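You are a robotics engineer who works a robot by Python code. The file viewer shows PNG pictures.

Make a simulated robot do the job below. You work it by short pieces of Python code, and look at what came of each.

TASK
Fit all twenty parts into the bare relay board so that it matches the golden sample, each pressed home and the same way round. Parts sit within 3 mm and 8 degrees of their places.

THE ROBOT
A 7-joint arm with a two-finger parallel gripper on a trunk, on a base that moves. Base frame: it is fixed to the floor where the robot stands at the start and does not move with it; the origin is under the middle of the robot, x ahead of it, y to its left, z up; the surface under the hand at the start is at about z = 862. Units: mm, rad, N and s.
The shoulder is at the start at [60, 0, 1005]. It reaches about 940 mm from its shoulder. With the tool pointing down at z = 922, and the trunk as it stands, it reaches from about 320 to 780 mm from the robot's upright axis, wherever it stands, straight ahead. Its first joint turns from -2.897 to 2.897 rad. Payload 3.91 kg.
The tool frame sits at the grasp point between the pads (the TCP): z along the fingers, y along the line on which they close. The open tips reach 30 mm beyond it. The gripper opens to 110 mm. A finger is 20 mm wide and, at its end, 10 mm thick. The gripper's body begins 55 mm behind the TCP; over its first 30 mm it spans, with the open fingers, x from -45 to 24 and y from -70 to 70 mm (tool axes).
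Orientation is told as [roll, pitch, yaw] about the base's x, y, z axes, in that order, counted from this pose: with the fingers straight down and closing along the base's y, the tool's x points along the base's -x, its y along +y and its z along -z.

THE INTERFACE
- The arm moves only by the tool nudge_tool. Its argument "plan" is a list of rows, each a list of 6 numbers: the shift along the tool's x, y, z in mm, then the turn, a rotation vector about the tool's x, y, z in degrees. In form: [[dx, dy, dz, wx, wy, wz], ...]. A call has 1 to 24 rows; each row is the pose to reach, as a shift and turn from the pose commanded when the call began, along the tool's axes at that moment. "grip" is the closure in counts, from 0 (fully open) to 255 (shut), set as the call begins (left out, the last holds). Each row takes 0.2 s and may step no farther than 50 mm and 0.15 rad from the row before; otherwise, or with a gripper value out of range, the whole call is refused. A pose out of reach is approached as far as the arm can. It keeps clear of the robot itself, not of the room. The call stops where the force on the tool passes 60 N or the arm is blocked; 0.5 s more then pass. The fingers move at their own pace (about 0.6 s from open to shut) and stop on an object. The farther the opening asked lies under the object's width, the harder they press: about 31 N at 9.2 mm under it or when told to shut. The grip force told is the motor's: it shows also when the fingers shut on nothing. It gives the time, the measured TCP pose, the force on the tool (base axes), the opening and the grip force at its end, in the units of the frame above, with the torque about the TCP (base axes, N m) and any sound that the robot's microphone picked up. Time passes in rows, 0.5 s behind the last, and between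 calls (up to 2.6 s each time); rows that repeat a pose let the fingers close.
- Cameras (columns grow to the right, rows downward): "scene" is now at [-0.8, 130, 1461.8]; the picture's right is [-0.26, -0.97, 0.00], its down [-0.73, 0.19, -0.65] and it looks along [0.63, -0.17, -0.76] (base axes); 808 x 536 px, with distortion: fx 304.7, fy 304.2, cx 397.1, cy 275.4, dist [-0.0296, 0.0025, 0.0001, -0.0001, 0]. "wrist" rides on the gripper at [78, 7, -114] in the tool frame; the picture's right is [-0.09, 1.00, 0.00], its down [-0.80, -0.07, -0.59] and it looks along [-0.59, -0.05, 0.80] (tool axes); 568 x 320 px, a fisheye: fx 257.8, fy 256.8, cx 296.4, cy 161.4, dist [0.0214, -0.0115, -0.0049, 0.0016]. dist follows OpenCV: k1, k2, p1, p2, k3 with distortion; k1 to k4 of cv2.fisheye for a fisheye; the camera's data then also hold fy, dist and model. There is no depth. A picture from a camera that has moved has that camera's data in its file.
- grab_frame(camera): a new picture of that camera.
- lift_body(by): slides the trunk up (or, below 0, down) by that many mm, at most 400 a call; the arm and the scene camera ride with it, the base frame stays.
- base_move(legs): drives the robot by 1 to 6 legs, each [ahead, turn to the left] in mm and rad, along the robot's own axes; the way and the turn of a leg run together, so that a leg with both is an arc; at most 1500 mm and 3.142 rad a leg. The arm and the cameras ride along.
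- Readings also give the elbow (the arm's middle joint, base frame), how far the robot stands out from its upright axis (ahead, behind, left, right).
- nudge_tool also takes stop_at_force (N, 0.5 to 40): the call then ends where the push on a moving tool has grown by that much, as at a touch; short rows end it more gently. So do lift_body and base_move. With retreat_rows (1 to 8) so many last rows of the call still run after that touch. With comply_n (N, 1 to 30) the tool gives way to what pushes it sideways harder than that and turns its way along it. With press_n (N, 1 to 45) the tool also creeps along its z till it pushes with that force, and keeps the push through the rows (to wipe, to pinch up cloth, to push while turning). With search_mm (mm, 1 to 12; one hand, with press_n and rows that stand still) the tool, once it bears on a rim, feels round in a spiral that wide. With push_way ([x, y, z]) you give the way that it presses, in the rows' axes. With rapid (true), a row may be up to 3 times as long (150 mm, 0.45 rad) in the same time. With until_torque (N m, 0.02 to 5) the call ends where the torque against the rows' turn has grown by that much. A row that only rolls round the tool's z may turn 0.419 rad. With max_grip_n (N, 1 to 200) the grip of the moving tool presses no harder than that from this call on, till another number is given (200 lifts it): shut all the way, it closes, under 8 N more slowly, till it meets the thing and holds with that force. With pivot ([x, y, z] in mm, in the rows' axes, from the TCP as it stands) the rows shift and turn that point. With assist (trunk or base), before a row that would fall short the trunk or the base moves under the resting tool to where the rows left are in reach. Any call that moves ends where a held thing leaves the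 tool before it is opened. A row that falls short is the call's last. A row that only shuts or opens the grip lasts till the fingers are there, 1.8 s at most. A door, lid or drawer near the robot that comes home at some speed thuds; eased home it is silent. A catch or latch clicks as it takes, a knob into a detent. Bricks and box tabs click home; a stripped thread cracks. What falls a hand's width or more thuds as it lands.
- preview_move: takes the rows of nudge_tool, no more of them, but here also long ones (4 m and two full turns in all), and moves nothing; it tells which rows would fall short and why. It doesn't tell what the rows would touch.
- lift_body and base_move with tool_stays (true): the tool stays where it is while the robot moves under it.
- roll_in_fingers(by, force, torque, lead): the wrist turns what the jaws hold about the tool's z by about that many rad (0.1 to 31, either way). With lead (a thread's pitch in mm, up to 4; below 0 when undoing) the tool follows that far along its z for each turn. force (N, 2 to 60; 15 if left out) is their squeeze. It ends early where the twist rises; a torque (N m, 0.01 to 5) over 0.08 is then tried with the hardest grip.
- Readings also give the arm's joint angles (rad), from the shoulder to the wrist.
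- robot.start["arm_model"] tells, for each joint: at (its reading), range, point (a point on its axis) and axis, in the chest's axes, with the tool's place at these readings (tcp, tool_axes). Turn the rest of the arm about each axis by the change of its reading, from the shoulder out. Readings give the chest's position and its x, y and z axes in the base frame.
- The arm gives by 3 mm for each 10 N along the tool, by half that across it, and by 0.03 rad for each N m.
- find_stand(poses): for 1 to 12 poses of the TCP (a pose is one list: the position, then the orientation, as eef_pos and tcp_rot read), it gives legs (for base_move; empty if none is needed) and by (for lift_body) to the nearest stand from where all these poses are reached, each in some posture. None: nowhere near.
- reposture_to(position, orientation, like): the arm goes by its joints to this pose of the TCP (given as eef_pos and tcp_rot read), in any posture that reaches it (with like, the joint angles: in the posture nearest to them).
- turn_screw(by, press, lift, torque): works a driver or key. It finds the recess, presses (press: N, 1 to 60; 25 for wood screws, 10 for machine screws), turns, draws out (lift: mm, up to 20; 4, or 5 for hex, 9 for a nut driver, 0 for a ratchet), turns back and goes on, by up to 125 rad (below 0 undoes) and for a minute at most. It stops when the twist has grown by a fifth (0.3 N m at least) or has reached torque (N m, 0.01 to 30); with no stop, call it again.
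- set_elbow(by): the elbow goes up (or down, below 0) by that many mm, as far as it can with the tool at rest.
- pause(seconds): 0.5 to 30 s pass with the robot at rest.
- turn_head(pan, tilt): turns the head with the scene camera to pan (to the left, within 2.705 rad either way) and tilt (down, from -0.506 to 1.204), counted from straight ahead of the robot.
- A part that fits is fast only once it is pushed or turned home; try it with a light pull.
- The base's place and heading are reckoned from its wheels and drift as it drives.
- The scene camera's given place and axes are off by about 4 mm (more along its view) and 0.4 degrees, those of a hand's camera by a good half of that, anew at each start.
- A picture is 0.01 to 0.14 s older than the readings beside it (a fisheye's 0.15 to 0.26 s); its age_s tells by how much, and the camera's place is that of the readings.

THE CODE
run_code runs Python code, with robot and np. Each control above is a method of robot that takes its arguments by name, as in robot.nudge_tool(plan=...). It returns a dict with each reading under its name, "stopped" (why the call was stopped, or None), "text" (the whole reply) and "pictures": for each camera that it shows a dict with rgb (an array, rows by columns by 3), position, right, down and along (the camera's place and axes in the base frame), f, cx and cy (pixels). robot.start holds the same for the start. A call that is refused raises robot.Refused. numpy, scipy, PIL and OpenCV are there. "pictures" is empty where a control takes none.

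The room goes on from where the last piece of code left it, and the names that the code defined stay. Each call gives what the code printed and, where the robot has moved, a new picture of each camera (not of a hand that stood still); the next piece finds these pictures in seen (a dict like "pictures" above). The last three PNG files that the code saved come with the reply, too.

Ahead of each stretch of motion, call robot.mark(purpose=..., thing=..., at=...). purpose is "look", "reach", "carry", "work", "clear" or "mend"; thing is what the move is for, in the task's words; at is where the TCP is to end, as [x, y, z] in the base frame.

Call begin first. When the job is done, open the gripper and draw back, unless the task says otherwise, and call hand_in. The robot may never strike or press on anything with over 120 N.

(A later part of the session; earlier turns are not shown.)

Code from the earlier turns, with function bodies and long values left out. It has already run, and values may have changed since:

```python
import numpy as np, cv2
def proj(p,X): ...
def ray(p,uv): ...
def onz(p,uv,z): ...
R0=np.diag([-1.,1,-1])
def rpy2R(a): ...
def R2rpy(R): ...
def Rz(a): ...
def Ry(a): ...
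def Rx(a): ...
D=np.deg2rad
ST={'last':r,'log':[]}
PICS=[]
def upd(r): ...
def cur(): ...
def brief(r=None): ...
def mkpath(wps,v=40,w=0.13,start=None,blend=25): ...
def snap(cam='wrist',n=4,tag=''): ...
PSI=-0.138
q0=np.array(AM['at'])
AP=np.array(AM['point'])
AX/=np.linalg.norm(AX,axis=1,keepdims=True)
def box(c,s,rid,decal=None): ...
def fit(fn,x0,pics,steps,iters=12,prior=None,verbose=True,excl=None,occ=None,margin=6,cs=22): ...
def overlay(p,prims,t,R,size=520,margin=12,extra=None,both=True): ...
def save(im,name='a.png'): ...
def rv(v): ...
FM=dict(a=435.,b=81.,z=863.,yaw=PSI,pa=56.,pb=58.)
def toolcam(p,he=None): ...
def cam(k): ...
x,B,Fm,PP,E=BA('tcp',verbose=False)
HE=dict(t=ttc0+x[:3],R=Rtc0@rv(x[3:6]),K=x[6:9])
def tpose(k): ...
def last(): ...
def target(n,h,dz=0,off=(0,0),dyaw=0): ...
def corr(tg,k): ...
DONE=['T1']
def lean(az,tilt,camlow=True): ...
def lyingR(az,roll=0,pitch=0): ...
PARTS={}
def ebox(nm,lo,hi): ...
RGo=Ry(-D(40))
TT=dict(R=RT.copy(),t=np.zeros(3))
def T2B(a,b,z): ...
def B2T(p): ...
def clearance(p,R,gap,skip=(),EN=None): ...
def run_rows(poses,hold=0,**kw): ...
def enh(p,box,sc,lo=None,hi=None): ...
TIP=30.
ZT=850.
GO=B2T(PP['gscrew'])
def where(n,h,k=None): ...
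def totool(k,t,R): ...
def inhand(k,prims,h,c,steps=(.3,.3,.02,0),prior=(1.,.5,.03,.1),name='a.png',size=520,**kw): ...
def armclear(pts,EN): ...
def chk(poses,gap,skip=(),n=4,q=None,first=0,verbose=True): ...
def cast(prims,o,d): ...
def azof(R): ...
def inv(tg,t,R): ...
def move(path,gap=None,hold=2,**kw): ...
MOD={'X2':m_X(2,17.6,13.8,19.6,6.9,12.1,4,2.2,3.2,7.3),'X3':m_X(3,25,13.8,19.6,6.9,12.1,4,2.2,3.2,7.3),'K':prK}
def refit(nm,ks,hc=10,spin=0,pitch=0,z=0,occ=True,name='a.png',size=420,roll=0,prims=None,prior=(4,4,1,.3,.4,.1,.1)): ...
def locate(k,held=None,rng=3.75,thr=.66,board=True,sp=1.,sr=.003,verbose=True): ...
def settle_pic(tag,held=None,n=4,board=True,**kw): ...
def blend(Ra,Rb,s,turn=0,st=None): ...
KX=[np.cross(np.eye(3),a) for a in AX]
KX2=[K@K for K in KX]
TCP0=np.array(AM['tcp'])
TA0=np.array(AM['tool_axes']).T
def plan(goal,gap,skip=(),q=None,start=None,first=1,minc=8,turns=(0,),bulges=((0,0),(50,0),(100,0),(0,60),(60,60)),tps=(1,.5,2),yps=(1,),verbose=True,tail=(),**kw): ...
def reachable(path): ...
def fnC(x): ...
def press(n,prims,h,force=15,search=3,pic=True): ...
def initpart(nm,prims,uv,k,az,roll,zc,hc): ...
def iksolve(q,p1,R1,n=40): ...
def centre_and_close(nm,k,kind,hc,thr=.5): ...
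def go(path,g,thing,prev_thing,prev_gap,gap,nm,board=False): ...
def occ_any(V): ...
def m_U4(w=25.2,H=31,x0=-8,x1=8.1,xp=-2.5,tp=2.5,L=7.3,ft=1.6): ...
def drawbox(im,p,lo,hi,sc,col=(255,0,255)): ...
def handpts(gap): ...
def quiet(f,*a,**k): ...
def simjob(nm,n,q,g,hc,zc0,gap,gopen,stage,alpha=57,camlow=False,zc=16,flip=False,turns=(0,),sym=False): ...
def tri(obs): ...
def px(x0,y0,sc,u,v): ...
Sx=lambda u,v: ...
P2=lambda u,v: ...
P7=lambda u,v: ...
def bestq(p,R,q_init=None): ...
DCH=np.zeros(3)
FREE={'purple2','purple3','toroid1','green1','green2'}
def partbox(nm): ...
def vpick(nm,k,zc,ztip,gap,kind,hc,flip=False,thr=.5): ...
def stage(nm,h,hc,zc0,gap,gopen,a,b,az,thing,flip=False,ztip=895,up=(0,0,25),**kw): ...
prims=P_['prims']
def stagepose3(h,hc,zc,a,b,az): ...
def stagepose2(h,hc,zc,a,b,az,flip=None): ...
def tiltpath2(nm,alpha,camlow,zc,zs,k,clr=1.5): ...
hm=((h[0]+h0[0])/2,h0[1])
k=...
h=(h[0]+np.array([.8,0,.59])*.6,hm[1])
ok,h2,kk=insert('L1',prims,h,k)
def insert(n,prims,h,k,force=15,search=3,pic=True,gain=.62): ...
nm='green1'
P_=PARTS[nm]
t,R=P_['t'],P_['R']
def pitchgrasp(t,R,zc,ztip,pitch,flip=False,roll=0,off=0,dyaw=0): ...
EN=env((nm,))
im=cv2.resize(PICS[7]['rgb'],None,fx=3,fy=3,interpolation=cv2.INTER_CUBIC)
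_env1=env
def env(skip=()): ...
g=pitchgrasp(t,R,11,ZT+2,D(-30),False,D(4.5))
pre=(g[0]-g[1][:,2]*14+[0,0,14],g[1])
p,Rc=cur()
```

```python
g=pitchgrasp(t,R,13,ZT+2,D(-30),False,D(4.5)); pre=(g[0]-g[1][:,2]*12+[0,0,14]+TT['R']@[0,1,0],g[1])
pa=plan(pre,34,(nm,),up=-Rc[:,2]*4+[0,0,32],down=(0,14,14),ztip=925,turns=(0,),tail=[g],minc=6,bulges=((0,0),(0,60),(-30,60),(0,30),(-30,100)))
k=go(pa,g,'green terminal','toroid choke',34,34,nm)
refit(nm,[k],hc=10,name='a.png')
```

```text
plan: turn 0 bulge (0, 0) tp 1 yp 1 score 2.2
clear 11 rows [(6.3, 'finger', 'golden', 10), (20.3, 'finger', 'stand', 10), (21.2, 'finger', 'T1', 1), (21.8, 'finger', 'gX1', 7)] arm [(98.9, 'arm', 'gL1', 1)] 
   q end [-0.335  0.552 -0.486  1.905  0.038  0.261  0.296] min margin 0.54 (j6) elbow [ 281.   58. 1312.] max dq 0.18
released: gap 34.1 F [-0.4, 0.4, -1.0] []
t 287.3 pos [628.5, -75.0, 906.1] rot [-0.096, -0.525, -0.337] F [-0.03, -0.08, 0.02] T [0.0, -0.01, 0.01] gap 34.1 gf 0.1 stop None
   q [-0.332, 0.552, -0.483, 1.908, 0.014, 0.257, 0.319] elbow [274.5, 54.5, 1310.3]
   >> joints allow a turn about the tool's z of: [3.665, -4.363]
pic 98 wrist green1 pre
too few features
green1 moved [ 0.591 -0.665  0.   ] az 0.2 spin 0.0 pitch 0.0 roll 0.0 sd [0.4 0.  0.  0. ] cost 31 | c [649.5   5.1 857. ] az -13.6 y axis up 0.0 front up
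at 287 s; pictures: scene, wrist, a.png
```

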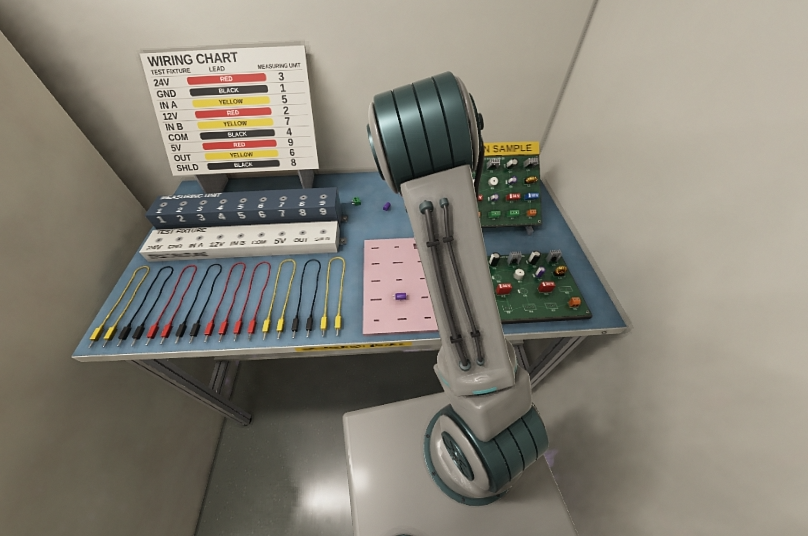

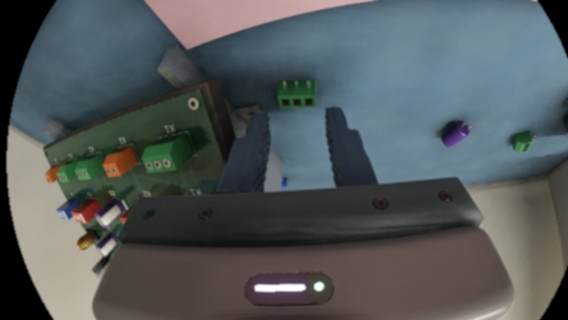

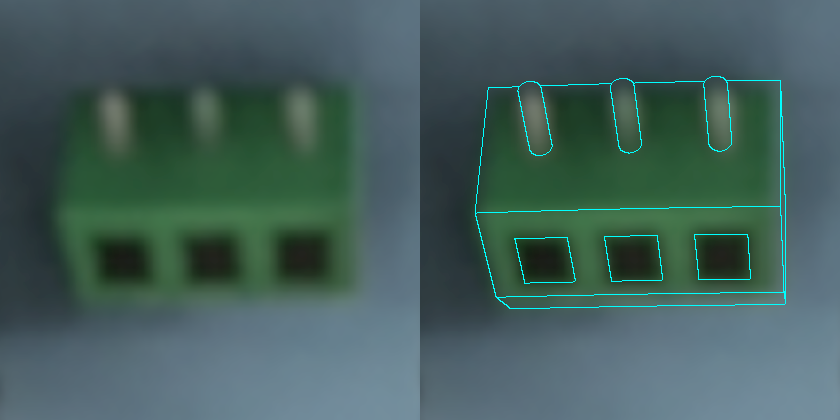

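```python
def gpick(nm,k,g,gap,kind,hc,thr=.7,v=12,force=3.5):
    P_=PARTS[nm]
    r=move(mkpath([corr(g,k)],v=v),gap=gap if gap and abs(gap-ST['last']['finger_gap'])>=3 else None,hold=2,stop_at_force=force)
    k=settle_pic(nm+' open',board=False); im=refit(nm,[k],hc=hc,name=None,size=350)
    if r['stopped']: save(im,'a.png'); print('STOPPED'); return None
    hw=totool(k,P_['t'],P_['R']); h0=centre_and_close(nm,k,kind,hc,thr); kc=last()
    h=inhand(kc,P_['prims'],h0,(0,0,hc),steps=(.3,.3,.02,.02),prior=(1,.5,.03,.08),name=None)
    save(np.hstack([im,overlay(toolcam(PICS[kc]),P_['prims'],*h,size=350,margin=7)]),'a.png')
    return (h[0]+h0[0])/2,h[1]
t,R=P_['t'],P_['R']; g=pitchgrasp(t,R,13,ZT+2,D(-30),False,D(4.5))
h=gpick(nm,k,g,None,'box',10); print(h)
```

```text
t 288.7 pos [633.3, -77.1, 886.2] rot [-0.088, -0.522, -0.33] F [0.19, 0.42, 0.04] T [0.01, -0.01, 0.0] gap 34.1 gf 0.1 stop None
   q [-0.283, 0.593, -0.436, 1.901, 0.028, 0.213, 0.298] elbow [296.0, 51.2, 1303.8]
   >> joints allow a turn about the tool's z of: [3.665, -4.363]
pic 99 wrist green1 open
too few features
green1 moved [0.933 1.591 0.   ] az 2.9 spin 0.0 pitch 0.0 roll 0.0 sd [0.4 0.  0.  0. ] cost 45 | c [650.2   6.8 857. ] az -10.7 y axis up 0.0 front up
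  off centre 1.23
  closed: gap 23.8 F [0.03, 0.18, -0.11]
pic 100 wrist green1 closed
in hand: dx -0.98 dz -0.25 pitch 3.5 spin 1.7 sd [0.192 0.329] [0.509 0.339] cost 20 t [10.749 -0.    25.989]
(array([11.401, -0.   , 26.38 ]), array([[ 0.551, -0.017, -0.834],
       [ 0.03 ,  1.   ,  0.   ],
       [ 0.834, -0.025,  0.551]]))
at 290 s; pictures: scene, wrist, a.png
```

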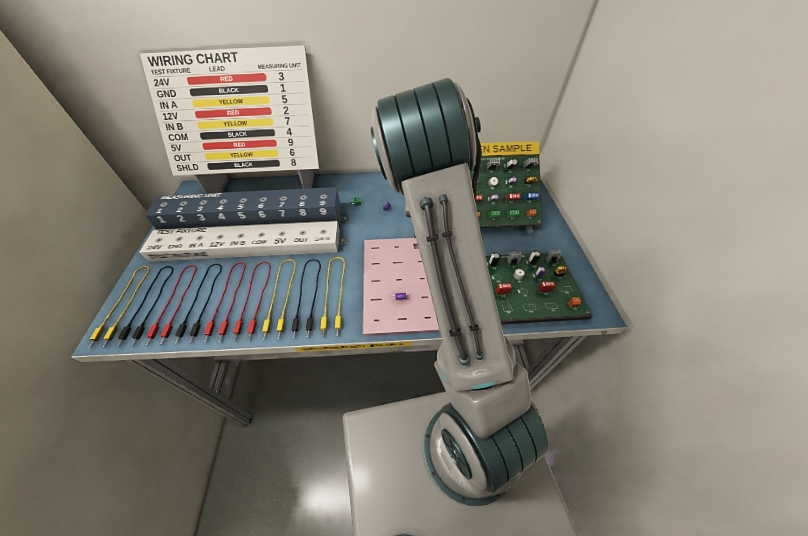

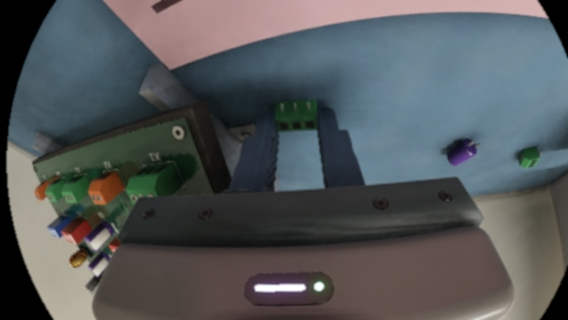

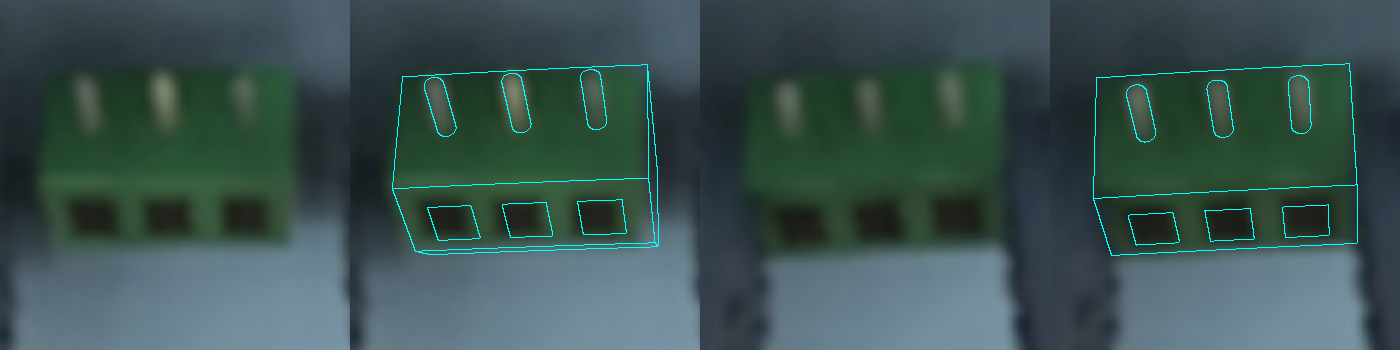

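```python
def stagepose2(h,hc,zc,a,b,az,back=False):
    Rp=lyingR(D(az)+PSI,np.pi if back else 0); Rg=Rp@h[1].T; return T2B(a,b,FM['z']+zc)-Rg@(h[0]+h[1]@[0,0,hc]),Rg
h=(h[0],Ry(D(-1.5))@h[1])
sg=stagepose2(h,10,6.9,382,168,-90); print(clearance(*sg,24,(nm,))[:3])
k=stage(nm,h,10,6.9,24,33,382,168,-90,'green terminal',up=TT['R']@[-10,8,28],ztip=895,minc=4)
```

```text
[(3.9, 'finger', 'foam'), (16.2, 'finger', 'table'), (29.2, 'finger', 'purple2')]
plan: turn 0 bulge (50, 0) tp 1 yp 1 score 2.7
clear 12 rows [(6.9, 'finger', 'foam', 11), (19.2, 'finger', 'table', 11), (26.6, 'finger', 'purple2', 9), (32.9, 'finger', 'golden', 1)] arm [(155.5, 'arm', 'leads', 11)] 
   q end [-1.464  0.824 -1.19   2.069  0.308  1.033  1.803] min margin 0.50 (j4) elbow [ 126.  283. 1254.] max dq 0.17
  open clearance [(29.8, 'finger', 'purple2'), (63.1, 'finger', 'leads')]
  down to [403.1, 127.8, 897.2] planned [404.3 127.9 897.6] [0.4, -0.6, 1.9] stopped in row 4: 
pic 101 wrist green1 laid
pnp 101 7 [-0.211  0.221 -0.379] [-0.152  0.365 -0.624] rms 0.21 | slots 7 
  centre height over foam 6.6
green1 moved [0.553 0.519 0.   ] az 1.9 spin 0.0 pitch 0.0 roll 0.0 sd [0.4 0.  0.  0. ] cost 51 | c [380.7 166.4 869.2] az -87.7 y axis up 0.0 front up
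at 295 s; pictures: scene, wrist, a.png
```

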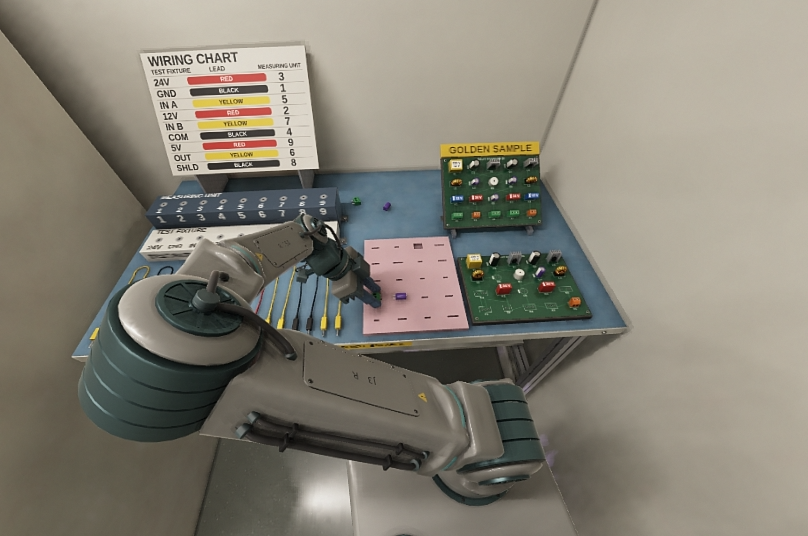

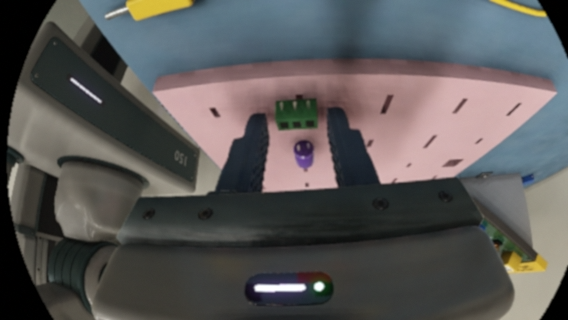

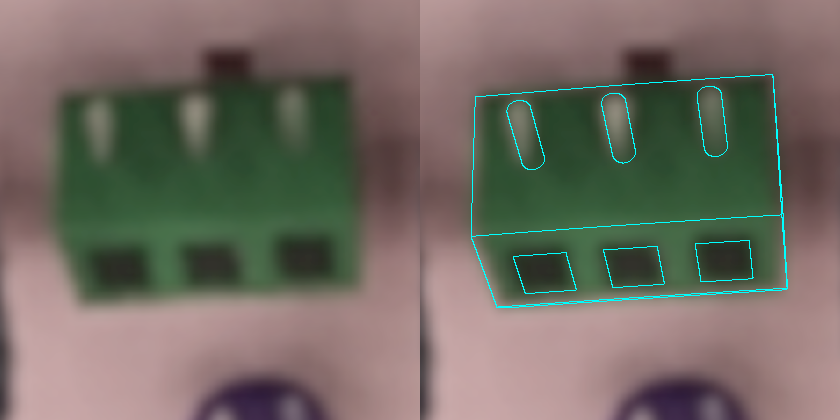

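```python
save(np.hstack([enh(PICS[88],(20,0,200,250),4),enh(PICS[101],(10,0,210,250),4)]),'a.png')
S=snap('scene',n=6); save(enh(PICS[63],(330,370,590,536),5),'b.png')
```

```text
pic 102 scene
at 295 s; pictures: a.png, b.png
```

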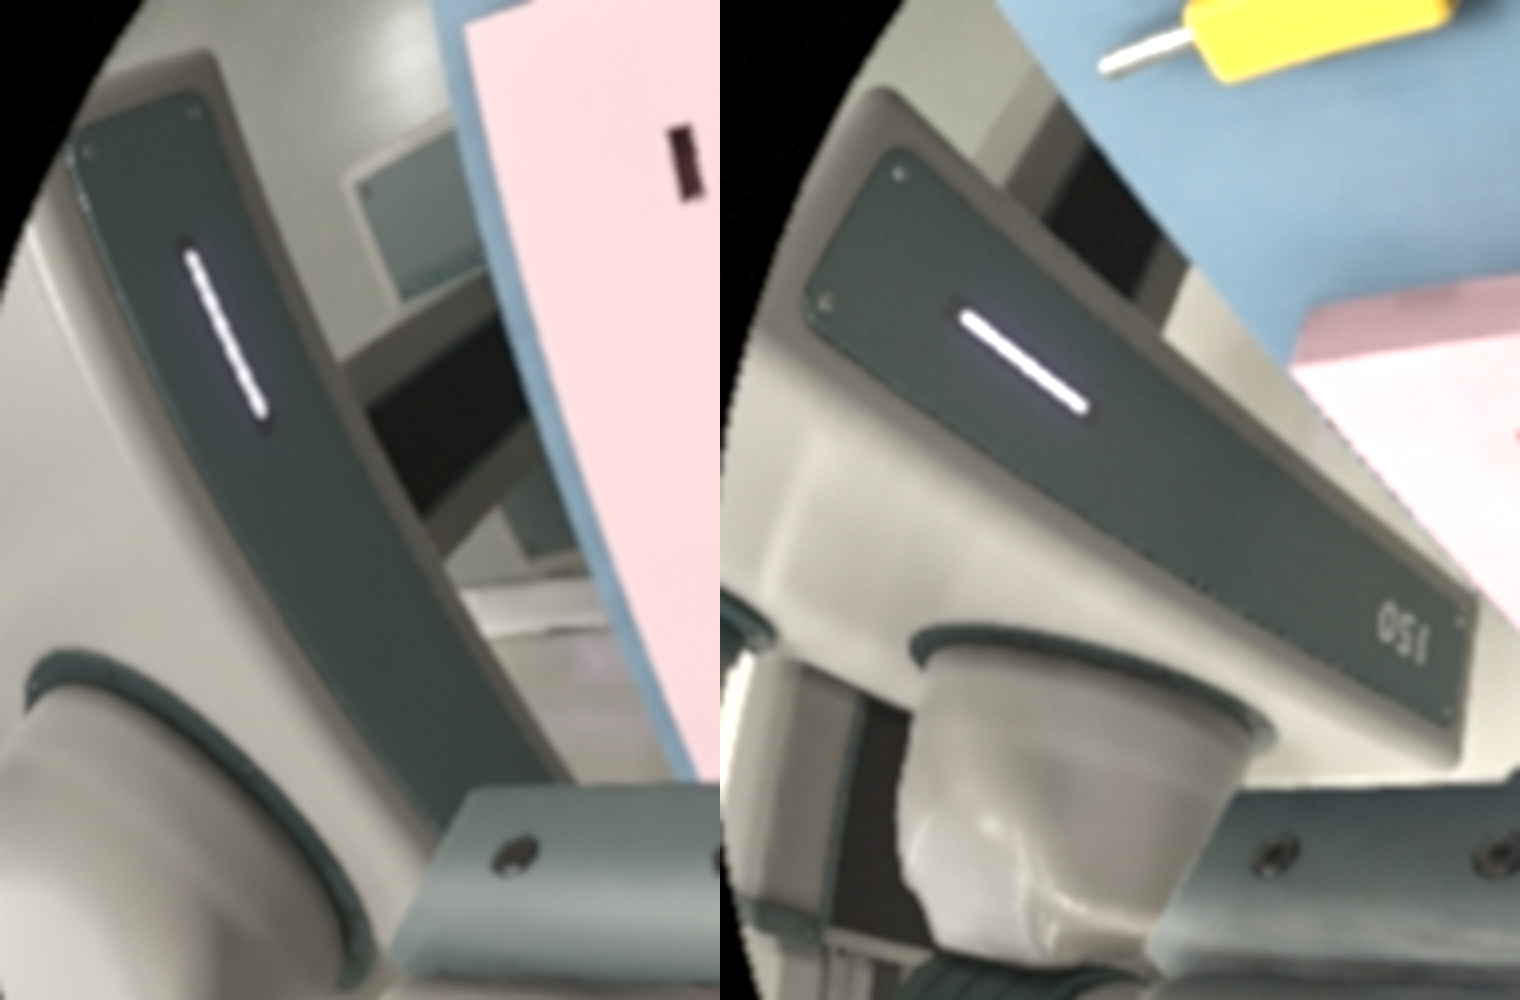

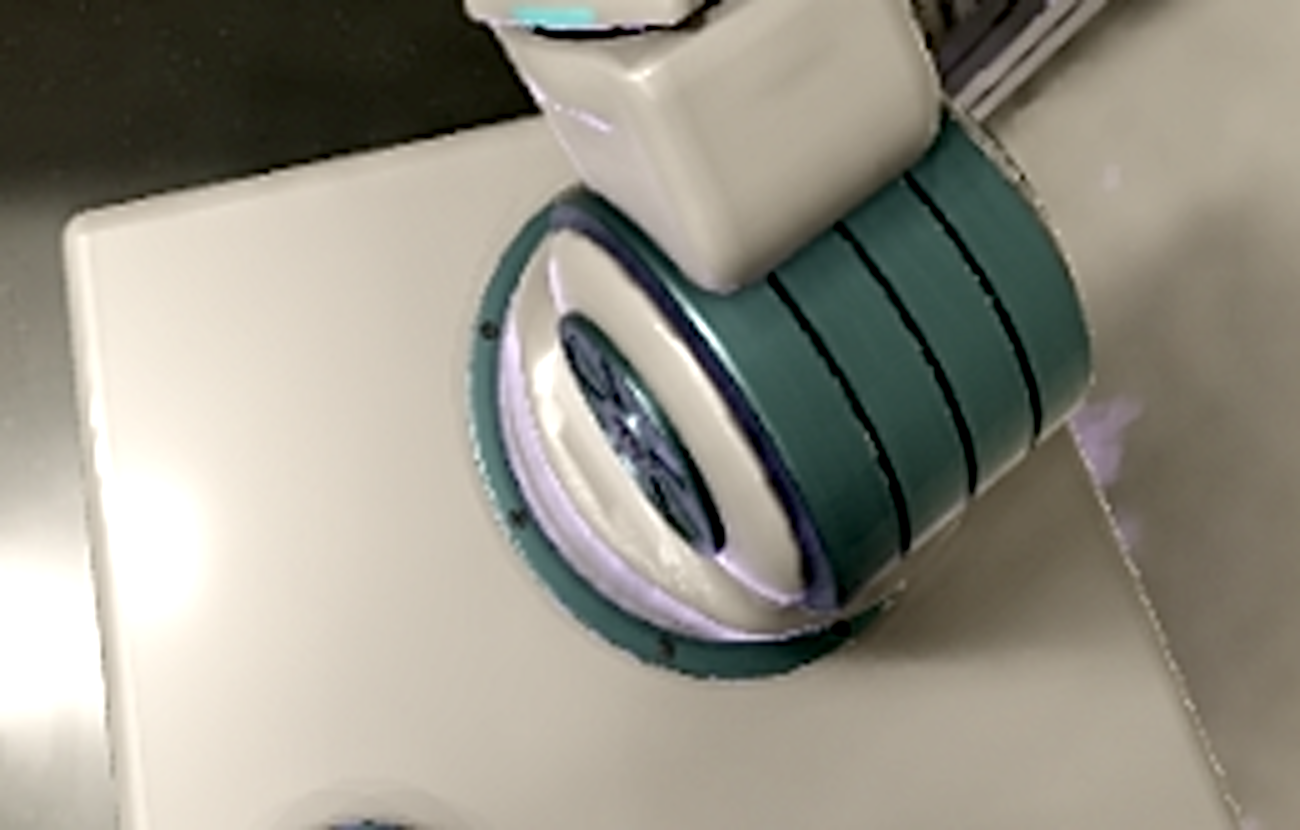

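```python
A8=lambda u,v:px(20,0,4,u,v); A1=lambda u,v:px(10,0,4,u-720,v)
for n,o in(('screw low',[(cam(88),A8(194,112)),(cam(101),A1(899,173))]),('screw up',[(cam(88),A8(90,151)),(cam(101),A1(826,301))]),('light a',[(cam(88),A8(190,255)),(cam(101),A1(965,317))]),('light b',[(cam(88),A8(263,413)),(cam(101),A1(1084,408))])):
    X,e=tri(o); print(n,T2B(*X).round(),e)
for uv in((1462,620),(1447,715),(1460,768),(1478,600)):
    d=ray(cam(101),np.array(A1(*uv))[None])[0]; p=cam(101)['position']; print((p+d*(168-p[0])/d[0]).round())
print('bench edge',B2T(onz(cam(88),np.array(A8(432,20)),850)),B2T(onz(cam(88),np.array(A8(672,770)),850)),B2T(onz(cam(101),np.array(A1(1000,5)),850)))
print('platform corner',onz(PICS[63],np.array(px(330,370,5,65,215)),842),onz(PICS[63],np.array(px(330,370,5,1080,430)),842))
```

```text
screw low [170. 196. 780.] [0.4, 0.4]
screw up [171. 196. 822.] [0.4, 0.4]
light a [172. 156. 802.] [0.8, 0.8]
light b [170. 106. 801.] [0.6, 0.6]
[ 168. -112.  777.]
[ 168. -110.  823.]
[ 168. -124.  843.]
[ 168. -122.  763.]
bench edge [280.093 203.353 850.   ] [278.661  41.46  850.   ] [281.301 268.513 850.   ]
platform corner [170.197 206.042 842.   ] [  23.353 -140.166  842.   ]
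at 295 s; pictures: none, as the robot has not moved
```

```python
initpart('orange2',MOD['X2'],(77,46),76,90,0,857,10)
for i in range(2): i1=refit('orange2',[76,77],hc=10,name=None,prior=(8,8,1,.4,.4,.1,.1))
initpart('blue1',MOD['K'],(526,242),57,-90,0,856.3,12)
print(B2T(PARTS['blue1']['t']))
i2=np.hstack([overlay(cam(j),MOD['K'],PARTS['blue1']['t'],PARTS['blue1']['R'],size=420,margin=10) for j in (57,93)])
i3=np.hstack([overlay(cam(j),MOD['K'],PARTS['blue1']['t'],PARTS['blue1']['R'],size=420,margin=10) for j in (92,98)])
save(np.vstack([i1,i2,i3]),'a.png')
```

```text
orange2 moved [0.527 2.877 0.   ] az -6.1 spin 0.0 pitch 0.0 roll 0.0 sd [0.3 0.  0.  0. ] cost 15 | c [751.3 378.7 857. ] az 83.9 y axis up 0.0 front up
orange2 moved [0.067 0.073 0.   ] az -0.3 spin 0.0 pitch 0.0 roll 0.0 sd [0.3 0.  0.  0. ] cost 15 | c [751.4 378.8 857. ] az 83.6 y axis up 0.0 front up
[816.881 -68.781 856.3  ]
at 295 s; pictures: a.png
```

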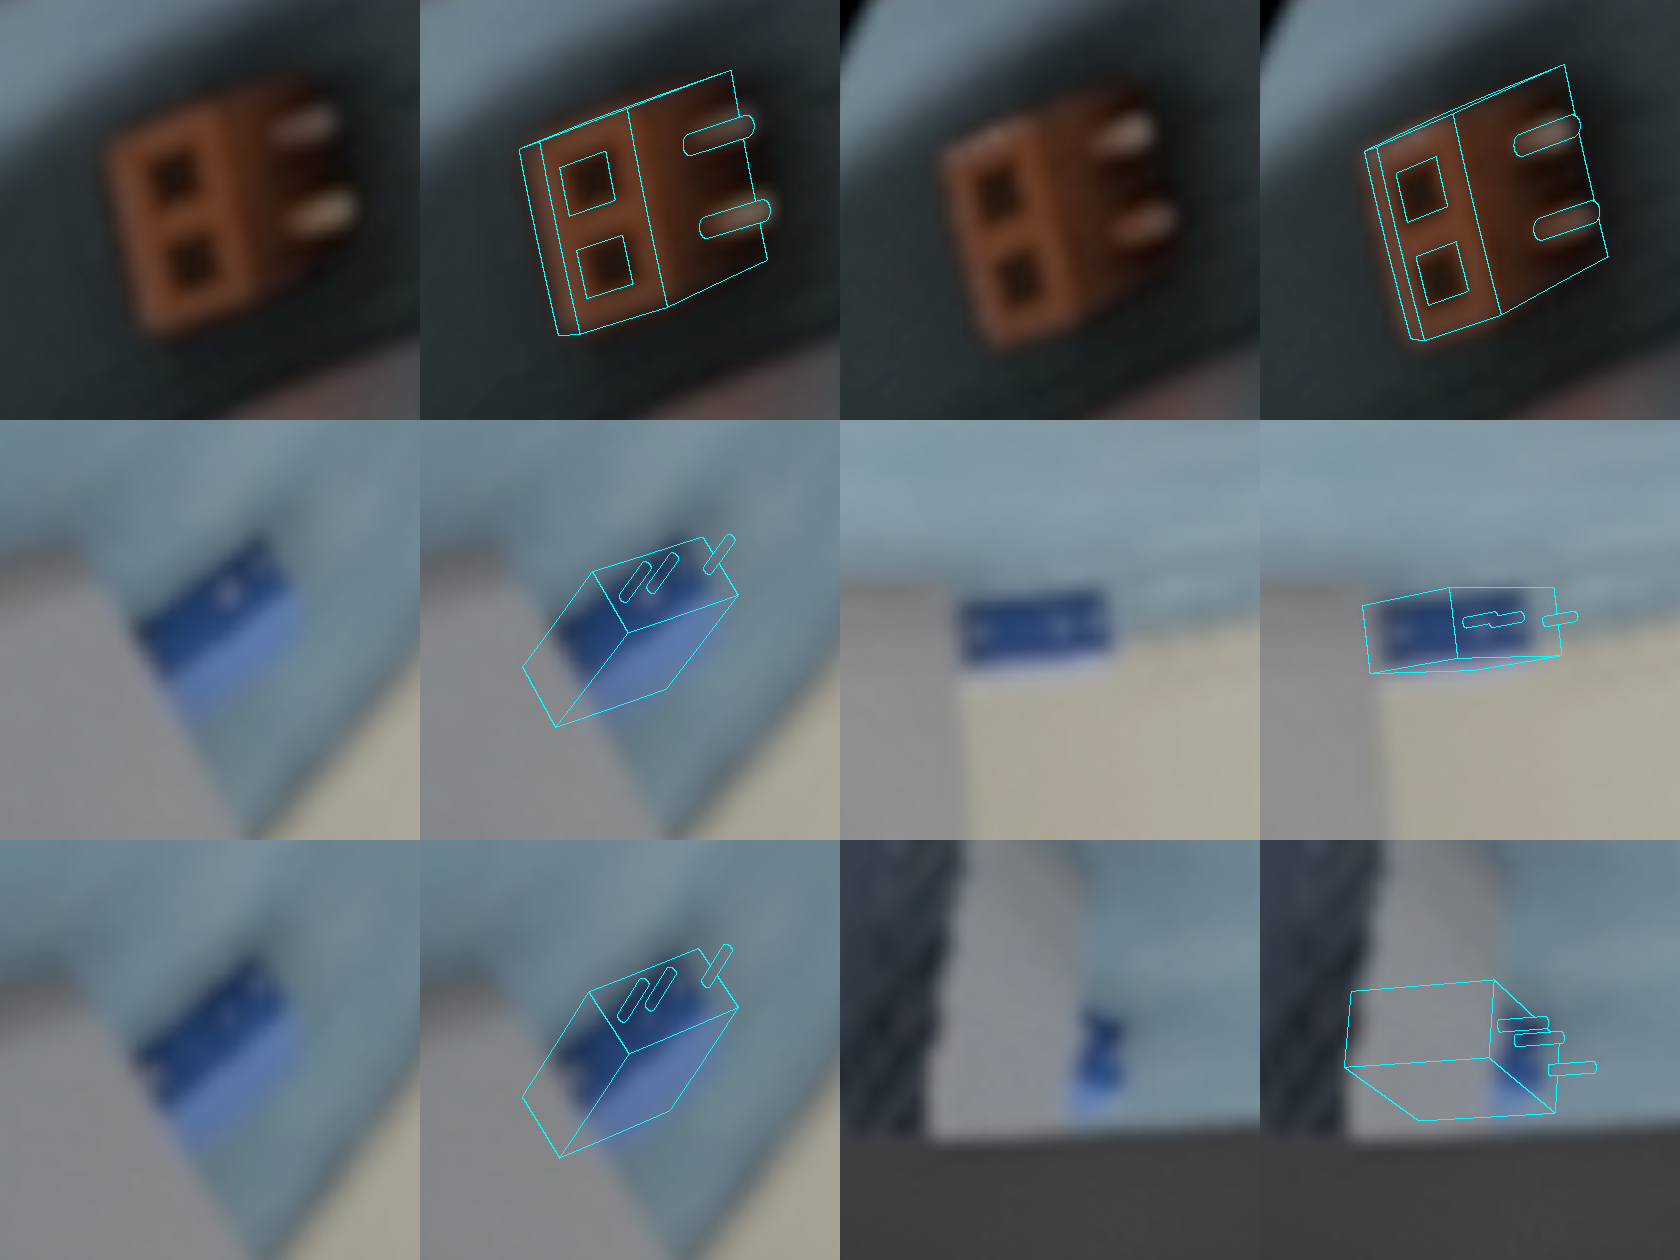

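```python
def fitocc(nm,ks,hc,occs,steps=(.4,.4,0,.03),name='a.png',size=400,prior=(10,10,1,.5)):
    P_=PARTS[nm]; prims=P_['prims']; t0,R0_=P_['t'],P_['R']; c=np.array([0,0,hc]); pc=t0+R0_@c; pics=[cam(k) for k in ks]
    def fn(x): R=Rz(x[3])@R0_; return prims,pc+x[:3]-R@c,R
    def oc(V):
        ID,dep=occ_any(V); I2,_,d2=cast(occs,B2T(V.p['position']),V.d@TT['R']); m=(I2>0)&((ID<=0)|(d2<dep)); ID=np.where(m,I2,ID); dep=np.where(m,d2,dep); return ID,dep
    x=fit(fn,np.zeros(4),pics,steps,prior=prior,occ=oc,verbose=False,iters=25); _,t,R=fn(x); P_.update(t=t,R=R)
    print(nm,x[:3].round(1),'c',B2T(t+R@c).round(1),'az %.1f'%np.rad2deg(azof(R)),'cost %.0f'%fit.cost)
    ims=[overlay(p,prims,t,R,size=size,margin=9) for p in pics]
    if len(ims)%2: ims.append(ims[0]*0)
    save(np.vstack([np.hstack(ims[i:i+2]) for i in range(0,len(ims),2)]),name)
Q93=lambda u,v:px(340,90,6,u,v); Q57=lambda u,v:px(470,200,6,u-588,v); Q9=lambda u,v:px(470,190,6,u,v); Q10=lambda u,v:px(470,190,6,u-588,v)
print('rear foot',tri([(cam(93),Q93(705,208)),(cam(57),Q57(850,205)),(cam(9),Q9(138,208)),(cam(10),Q10(922,332))]),B2T(onz(cam(57),np.array(Q57(850,205)),850)))
print('rear top',tri([(cam(57),Q57(1057,645)),(cam(9),Q9(326,552))]))
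save(np.hstack([enh(PICS[101],(455,160,568,290),7),enh(PICS[9],(480,250,568,320),7)[:910] if False else cv2.resize(enh(PICS[9],(480,210,568,320),7),(728,910))]),'b.png')
initpart('blue1',MOD['K'],(526,242),57,-45,np.pi,856.3,6)
fitocc('blue1',[57,93,92,10],6,[box([690,-50,915],[170,12,130],35)])
```

```text
rear foot (array([764.3, -49.4, 852.6]), [0.9, 1.0, 1.1, 1.2]) [770.208 -53.598 850.   ]
rear top (array([786.7, -73.2, 977.2]), [1.0, 1.0])
blue1 [-0.9  2.8  0. ] c [815.7 -78.1 856.3] az -41.0 cost 53
at 295 s; pictures: b.png, a.png
```

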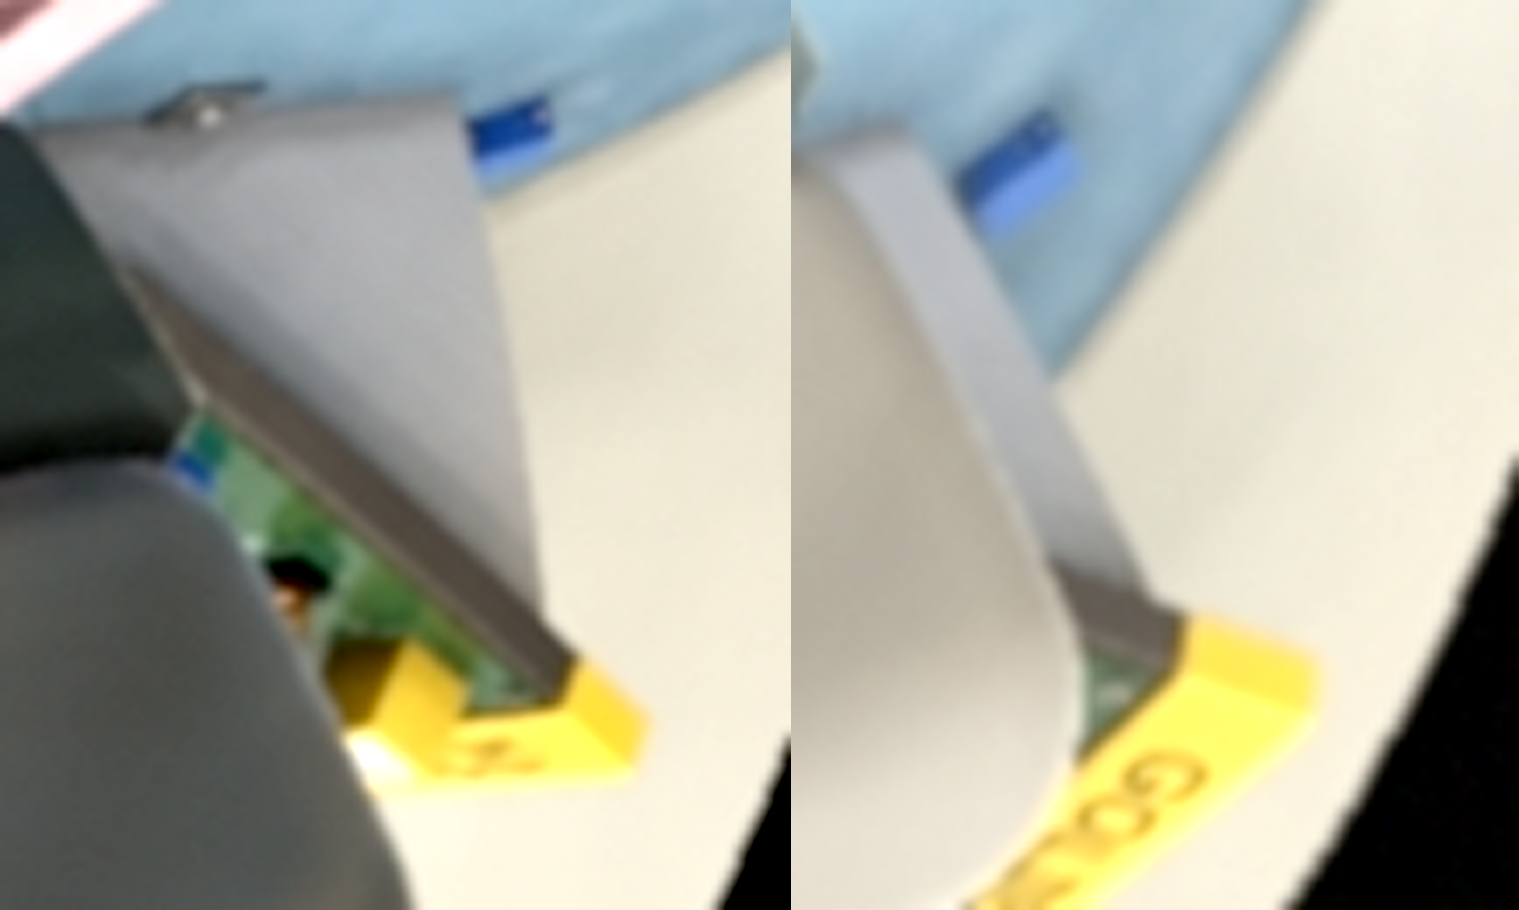

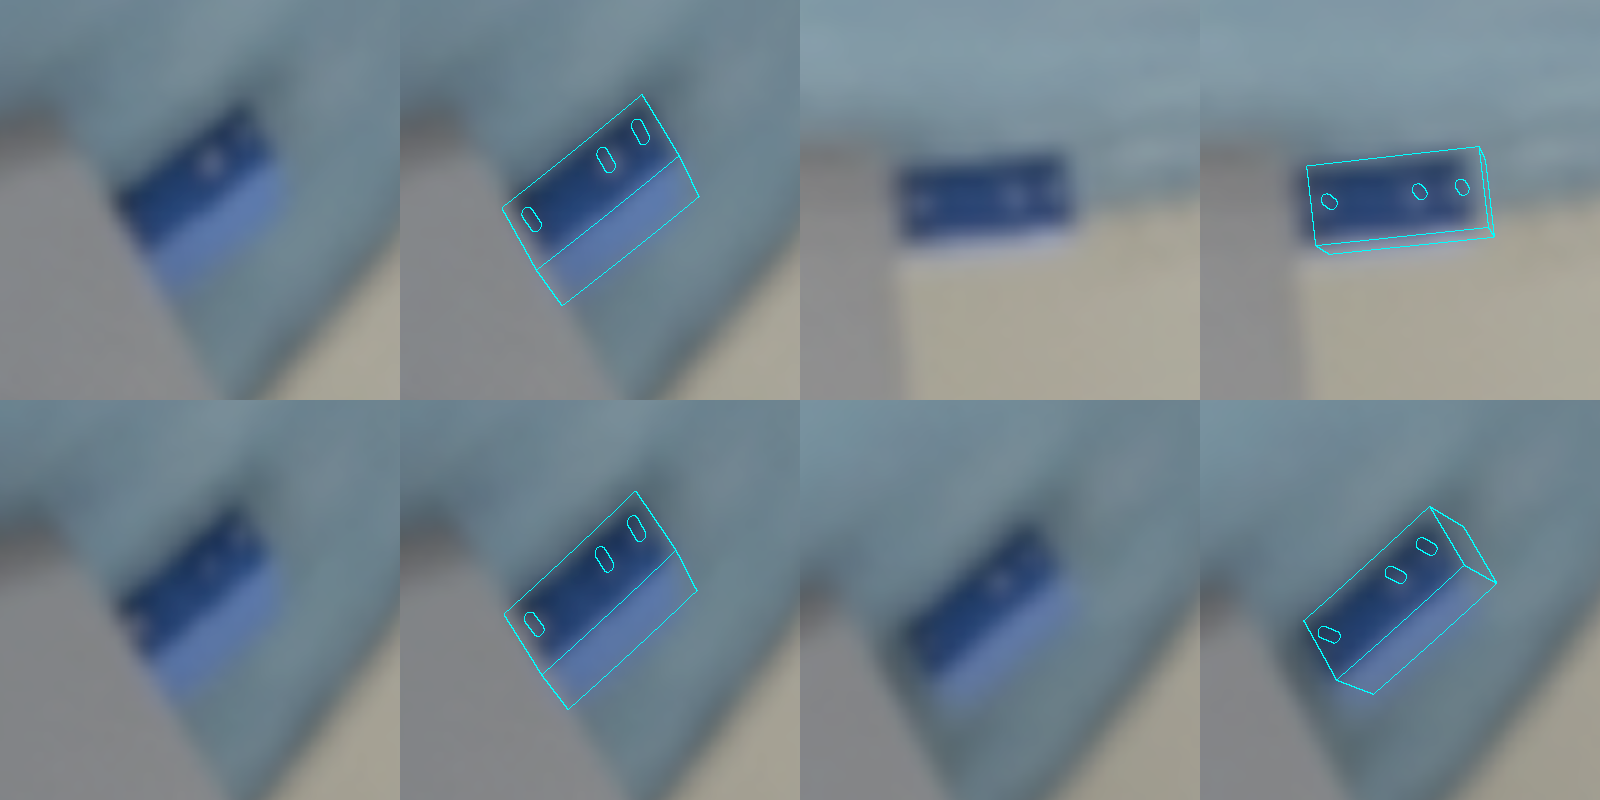

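```python
WC=dict(R=np.eye(3),t=np.zeros(3))
def cur():
    r=ST['last']; return WC['R']@np.array(r['eef_pos'],float)+WC['t'],WC['R']@rpy2R(r['tcp_rot'])
CH=[None]   # a planned chest pose (position, axes), or None for the present one
def chest():
    if CH[0] is not None: return CH[0]
    return WC['R']@np.array(ST['last']['chest position'])+WC['t']+DCH,WC['R']@np.array(ST['last']['chest axes']).T
def fastfk(q):
    R=np.eye(3);t=np.zeros(3);pts=np.zeros((7,3));axs=np.zeros((7,3));ch,Rc=chest()
    for i in range(7):
        pts[i]=R@AP[i]+t;axs[i]=R@AX[i];th=q[i]-q0[i];Ri=np.eye(3)+np.sin(th)*KX[i]+(1-np.cos(th))*KX2[i]
        t=R@(AP[i]-Ri@AP[i])+t;R=R@Ri
    return Rc@(R@TCP0+t)+ch,Rc@R@TA0,pts@Rc.T+ch,axs@Rc.T
def rep(p,R): return WC['R'].T@(p-WC['t']),WC['R'].T@R
def repost(pose,like):
    p,R=rep(*pose); r=upd(robot.reposture_to(position=list(map(float,p)),orientation=list(map(float,R2rpy(R))),like=list(map(float,like)))); brief(r); return r
def fs(p,R):
    p,R=rep(p,R); return robot.find_stand(poses=[list(map(float,np.r_[p,R2rpy(R)]))])['text'].replace('\n',' ')
p,Rc=cur(); up=(p+[0,0,55],blend(Rc,lean(D(-70),0,False),.35))
path=mkpath([(p+[0,0,20]-Rc[:,2]*4,Rc),up],v=30); chk(path,33,first=1)
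# where the hand rides to
th=-.135; d=np.array([np.sin(th),1-np.cos(th),0])*90/th; end=(Rz(th)@up[0]+d,Rz(th)@up[1]); print(B2T(end[0]),B2T(d),clearance(*end,33)[:2])
if reachable(path):
    robot.mark(purpose='clear',thing='green terminal',at=list(up[0])); r=run_rows(path)
    robot.mark(purpose='reach',thing='parts at the back of the bench',at=list(end[0]))
    r=upd(robot.base_move(legs=[[90,th]])); brief(r); print(r['text'])
    snap(n=6,tag='after base move'); k=last()
```

```text
clear 4 rows [(24.0, 'finger', 'green1', 1), (37.1, 'finger', 'foam', 1), (43.9, 'finger', 'purple2', 1), (49.4, 'finger', 'table', 1)] arm [(192.7, 'arm', 'leads', 1)] 
   q end [-1.555  0.595 -1.311  2.123  0.275  0.991  1.667] min margin 0.44 (j4) elbow [ 100.  221. 1316.] max dq 0.10
[491.629 133.341 952.7  ] [89.708  6.335  0.   ] [(58.3, 'finger', 'foam'), (70.6, 'finger', 'table')]
t 297.4 pos [503.7, 66.2, 952.9] rot [-0.02, -0.364, -1.71] F [0.3, -0.7, -0.1] T [0.0, -0.05, 0.01] gap 32.5 gf 0.0 stop None
   q [-1.555, 0.595, -1.311, 2.122, 0.274, 0.993, 1.674] elbow [216.1, 199.9, 1314.2]
clock: 297.4
eef_pos: [503.7, 66.2, 952.9]
tcp_rot: [-0.02, -0.364, -1.71]
force: [0.3, -0.7, -0.1]
wrist_torque: [0.0, -0.05, 0.01]
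finger_gap: 32.5
grasp_force: 0.0
joint angles: [-1.555, 0.595, -1.311, 2.122, 0.274, 0.993, 1.674]
elbow: [216.1, 199.9, 1314.2]
trunk travel left (down, up): [-451.0, 159.0]
robot x, y, heading: [88.9, -6.9, -0.136]
stands out: [460.0, 255.0, 294.0, 258.0]
chest position: [88.5, -5.1, 1005.1]
chest axes: [[0.991, -0.1337, 0.0002], [0.1337, 0.991, -0.0002], [-0.0002, 0.0002, 1.0]]
head pan, tilt: [-0.202, 0.901]
pic 103 wrist after base move
at 297 s; pictures: scene, wrist
```

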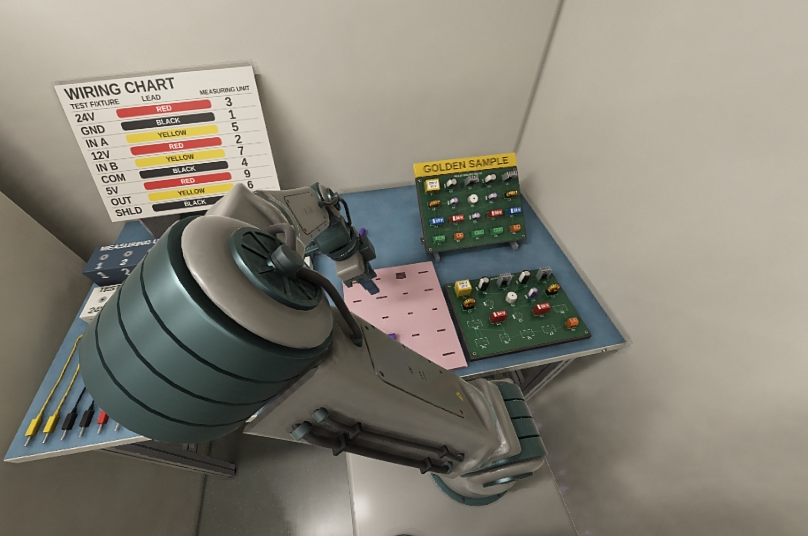

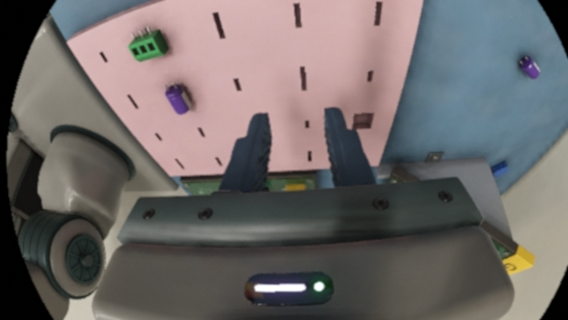

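```python
def rebase(k,board=False):
    locate(k,board=board,sp=4.,sr=.008,rng=5)
    e=E[k]; p=PICS[k]; Rw=Rz(e[5]); tw=p['tcp']+[e[0],e[1],0]-Rw@p['tcp']
    WC['R'],WC['t']=Rw@WC['R'],Rw@WC['t']+tw
    p['tcp'],p['R']=cur(); del E[k]; locate(k,board=board); print('W',np.rad2deg(np.arctan2(WC['R'][1,0],WC['R'][0,0])).round(2),WC['t'],'chest',B2T(chest()[0]))
rebase(k)
print(B2T(fastfk(np.array(ST['last']['joint angles']))[0]),B2T(cur()[0]))
```

```text
pnp 103 10 [ 0.433  0.627 -0.672] [-0.645  1.411  3.292] rms 0.30 | slots 10 
pnp 103 10 [-0.087  0.045 -0.489] [-0.161  0.419  0.372] rms 0.31 | slots 10 
W 0.19 [ 0.654 -1.03   0.   ] chest [  89.126    6.483 1005.1  ]
[490.733 135.145 951.939] [490.147 135.542 952.9  ]
at 297 s; pictures: none, as the robot has not moved
```

```python
Q101=lambda u,v:px(455,160,7,u,v); Q9b=lambda u,v:px(480,210,8.273,u-791,v)
print('rear top',tri([(cam(101),Q101(650,718)),(cam(9),Q9b(1322,660)),(cam(103),(535,259))]))
print('front top',tri([(cam(101),Q101(636,770)),(cam(9),Q9b(1316,715)),(PICS[63],(440,144))]))
print('model',GO+RGo@[216,7,0],GO+RGo@[216,7,-16])
save(enh(PICS[103],(460,140,568,290),7),'a.png')
```

```text
rear top (array([ 780.6,  -27.8, 1020.9]), [1.4, 1.6, 3.0])
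front top (array([ 779.4,  -35.3, 1029.5]), [3.3, 1.5, 2.5])
model [ 764.1    -28.649 1027.375] [ 774.385  -28.649 1015.118]
at 297 s; pictures: a.png
```

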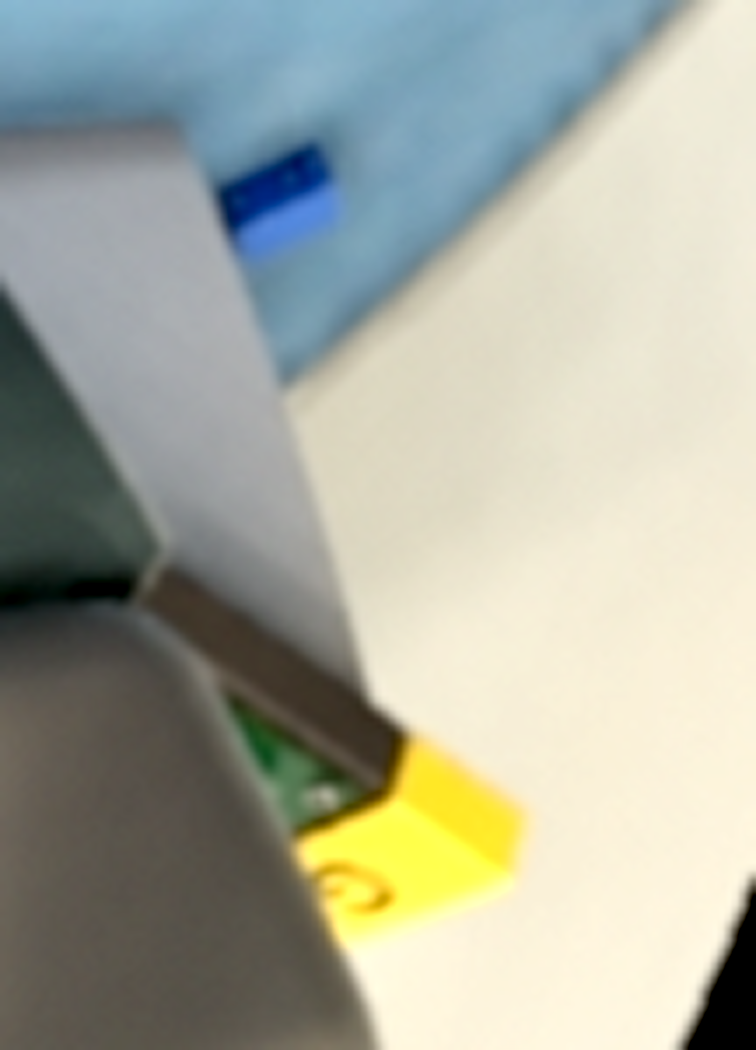

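```python
def env(skip=()):
    L=[e for e in _env1(skip) if e[0] not in('golden','stand')]
    L.append(('golden',GO+RGo@[110,-130,-8],np.array([120,137,8.]),RGo))
    for b0,b1 in((-66,-45),(-290,-268)):
        for a0,a1,z in((582,640,875),(640,700,925),(700,730,975),(730,769,1000)): L.append(ebox('stand',[a0,b0,850],[a1,b1,z]))
    return [e for e in L if e[0] not in skip]
nm='blue1'; P_=PARTS[nm]; c=B2T(P_['t']+P_['R']@[0,0,12]); print(c)
EN=env(); qc=np.array(ST['last']['joint angles'])
def leangrasp(c,lam,tilt,camlow,ztip,roll=0):
    Rg=lean(D(lam),D(tilt),camlow); hz=Rz(PSI+D(lam))[:,0]; Rg=rv(hz*roll)@Rg
    low=min((Rg@[x,y,0])[2] for x in(-10,10) for y in(-25,25)); return T2B(c[0],c[1],ztip-low)-Rg[:,2]*TIP,Rg
for tilt in(25,35,45,50):
    s=''
    for lam in(90,100,110,120,130):
        g=leangrasp(c,lam,tilt,True,ZT+2); o=iksolve(qc,*g); cl=[x for x in clearance(*g,44,EN=EN) if not(x[2]=='table' and x[1]=='finger')][0]
        s+=' | %d: %.0f %s/%s'%(lam,*cl)+(' arm %.0f'%armclear(o[1],EN)[0][0] if o else ' noik')
    print(tilt,s)
```

```text
[820.185 -82.057 856.3  ]
25  | 90: -7 body/stand arm 12 | 100: -10 body/stand arm 2 | 110: -10 body/stand arm -7 | 120: -10 body/stand arm -13 | 130: -10 body/stand arm -16
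35  | 90: -7 body/stand arm 32 | 100: -10 body/stand arm 23 | 110: -10 body/stand arm 14 | 120: -10 finger/stand arm 8 | 130: -10 body/stand arm 2
45  | 90: -7 body/stand arm 55 | 100: -9 body/stand arm 50 | 110: -10 body/stand arm 43 | 120: -10 body/stand arm 32 | 130: -10 finger/stand arm 20
50  | 90: -1 body/stand arm 55 | 100: -10 body/stand arm 64 | 110: -10 body/stand arm 56 | 120: -10 body/stand arm 43 | 130: -10 finger/stand arm 28
at 297 s; pictures: none, as the robot has not moved
```

```python
FREE|={'blue1','orange2'}
for lam in(90,100,105):
  for off,gap in((25,96),(30,106)):
    cc=c+Rz(D(lam-90))@[off,0,0]; g=leangrasp(cc,lam,45,True,ZT+2); o=iksolve(qc,*g); cl=[x for x in clearance(*g,gap) if not(x[2]=='table' and x[1]=='finger')][:3]
    print(lam,off,cl,armclear(o[1],EN)[0],o[0].round(2))
cc=c+Rz(D(5))@[28,0,0]; g=leangrasp(cc,95,45,True,ZT+2); pre=(g[0]-g[1][:,2]*40+TT['R']@[0,22,0],g[1]); print(B2T(pre[0]+pre[1][:,2]*30))
pa=plan(pre,100,(),up=(0,0,0),down=TT['R']@[-8,45,18],ztip=930,turns=(0,),tail=[g],minc=20,bulges=((0,0),(0,40),(30,40),(40,70)))
```

```text
90 25 [(-0.5, 'finger', 'blue1'), (10.2, 'body', 'stand'), (10.9, 'finger', 'stand')] (29.8, 'arm', 'backwall') [-0.44  1.34 -1.06  0.81  0.24  1.26  1.53]
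90 30 [(-0.5, 'finger', 'blue1'), (10.2, 'body', 'stand'), (10.9, 'finger', 'stand')] (24.9, 'arm', 'backwall') [-0.42  1.35 -1.05  0.77  0.24  1.28  1.54]
100 25 [(0.6, 'finger', 'blue1'), (3.0, 'body', 'stand'), (3.7, 'finger', 'stand')] (58.7, 'arm', 'golden') [-0.53  1.27 -1.03  1.04  0.21  1.02  1.4 ]
100 30 [(0.6, 'finger', 'blue1'), (3.0, 'body', 'stand'), (3.7, 'finger', 'stand')] (54.1, 'arm', 'backwall') [-0.52  1.28 -1.03  1.    0.21  1.04  1.4 ]
105 25 [(-0.7, 'body', 'stand'), (-0.4, 'finger', 'stand'), (0.9, 'finger', 'blue1')] (54.7, 'arm', 'golden') [-0.57  1.23 -1.02  1.13  0.2   0.91  1.34]
105 30 [(-0.7, 'body', 'stand'), (-0.4, 'finger', 'stand'), (0.9, 'finger', 'blue1')] (56.8, 'arm', 'golden') [-0.56  1.24 -1.02  1.1   0.2   0.93  1.34]
[845.613 -29.44  887.355]
plan: turn 0 bulge (0, 40) tp 1 yp 1 score 8.1
clear 11 rows [(17.5, 'finger', 'stand', 10), (23.2, 'finger', 'backwall', 10), (24.1, 'body', 'backwall', 10), (30.3, 'finger', 'table', 10)] arm [(43.9, 'arm', 'backwall', 10)] 
   q end [-0.538  1.291 -1.069  0.854  0.229  1.256  1.494] min margin 0.52 (j4) elbow [ 502.  102. 1093.] max dq 0.17
at 297 s; pictures: none, as the robot has not moved
```

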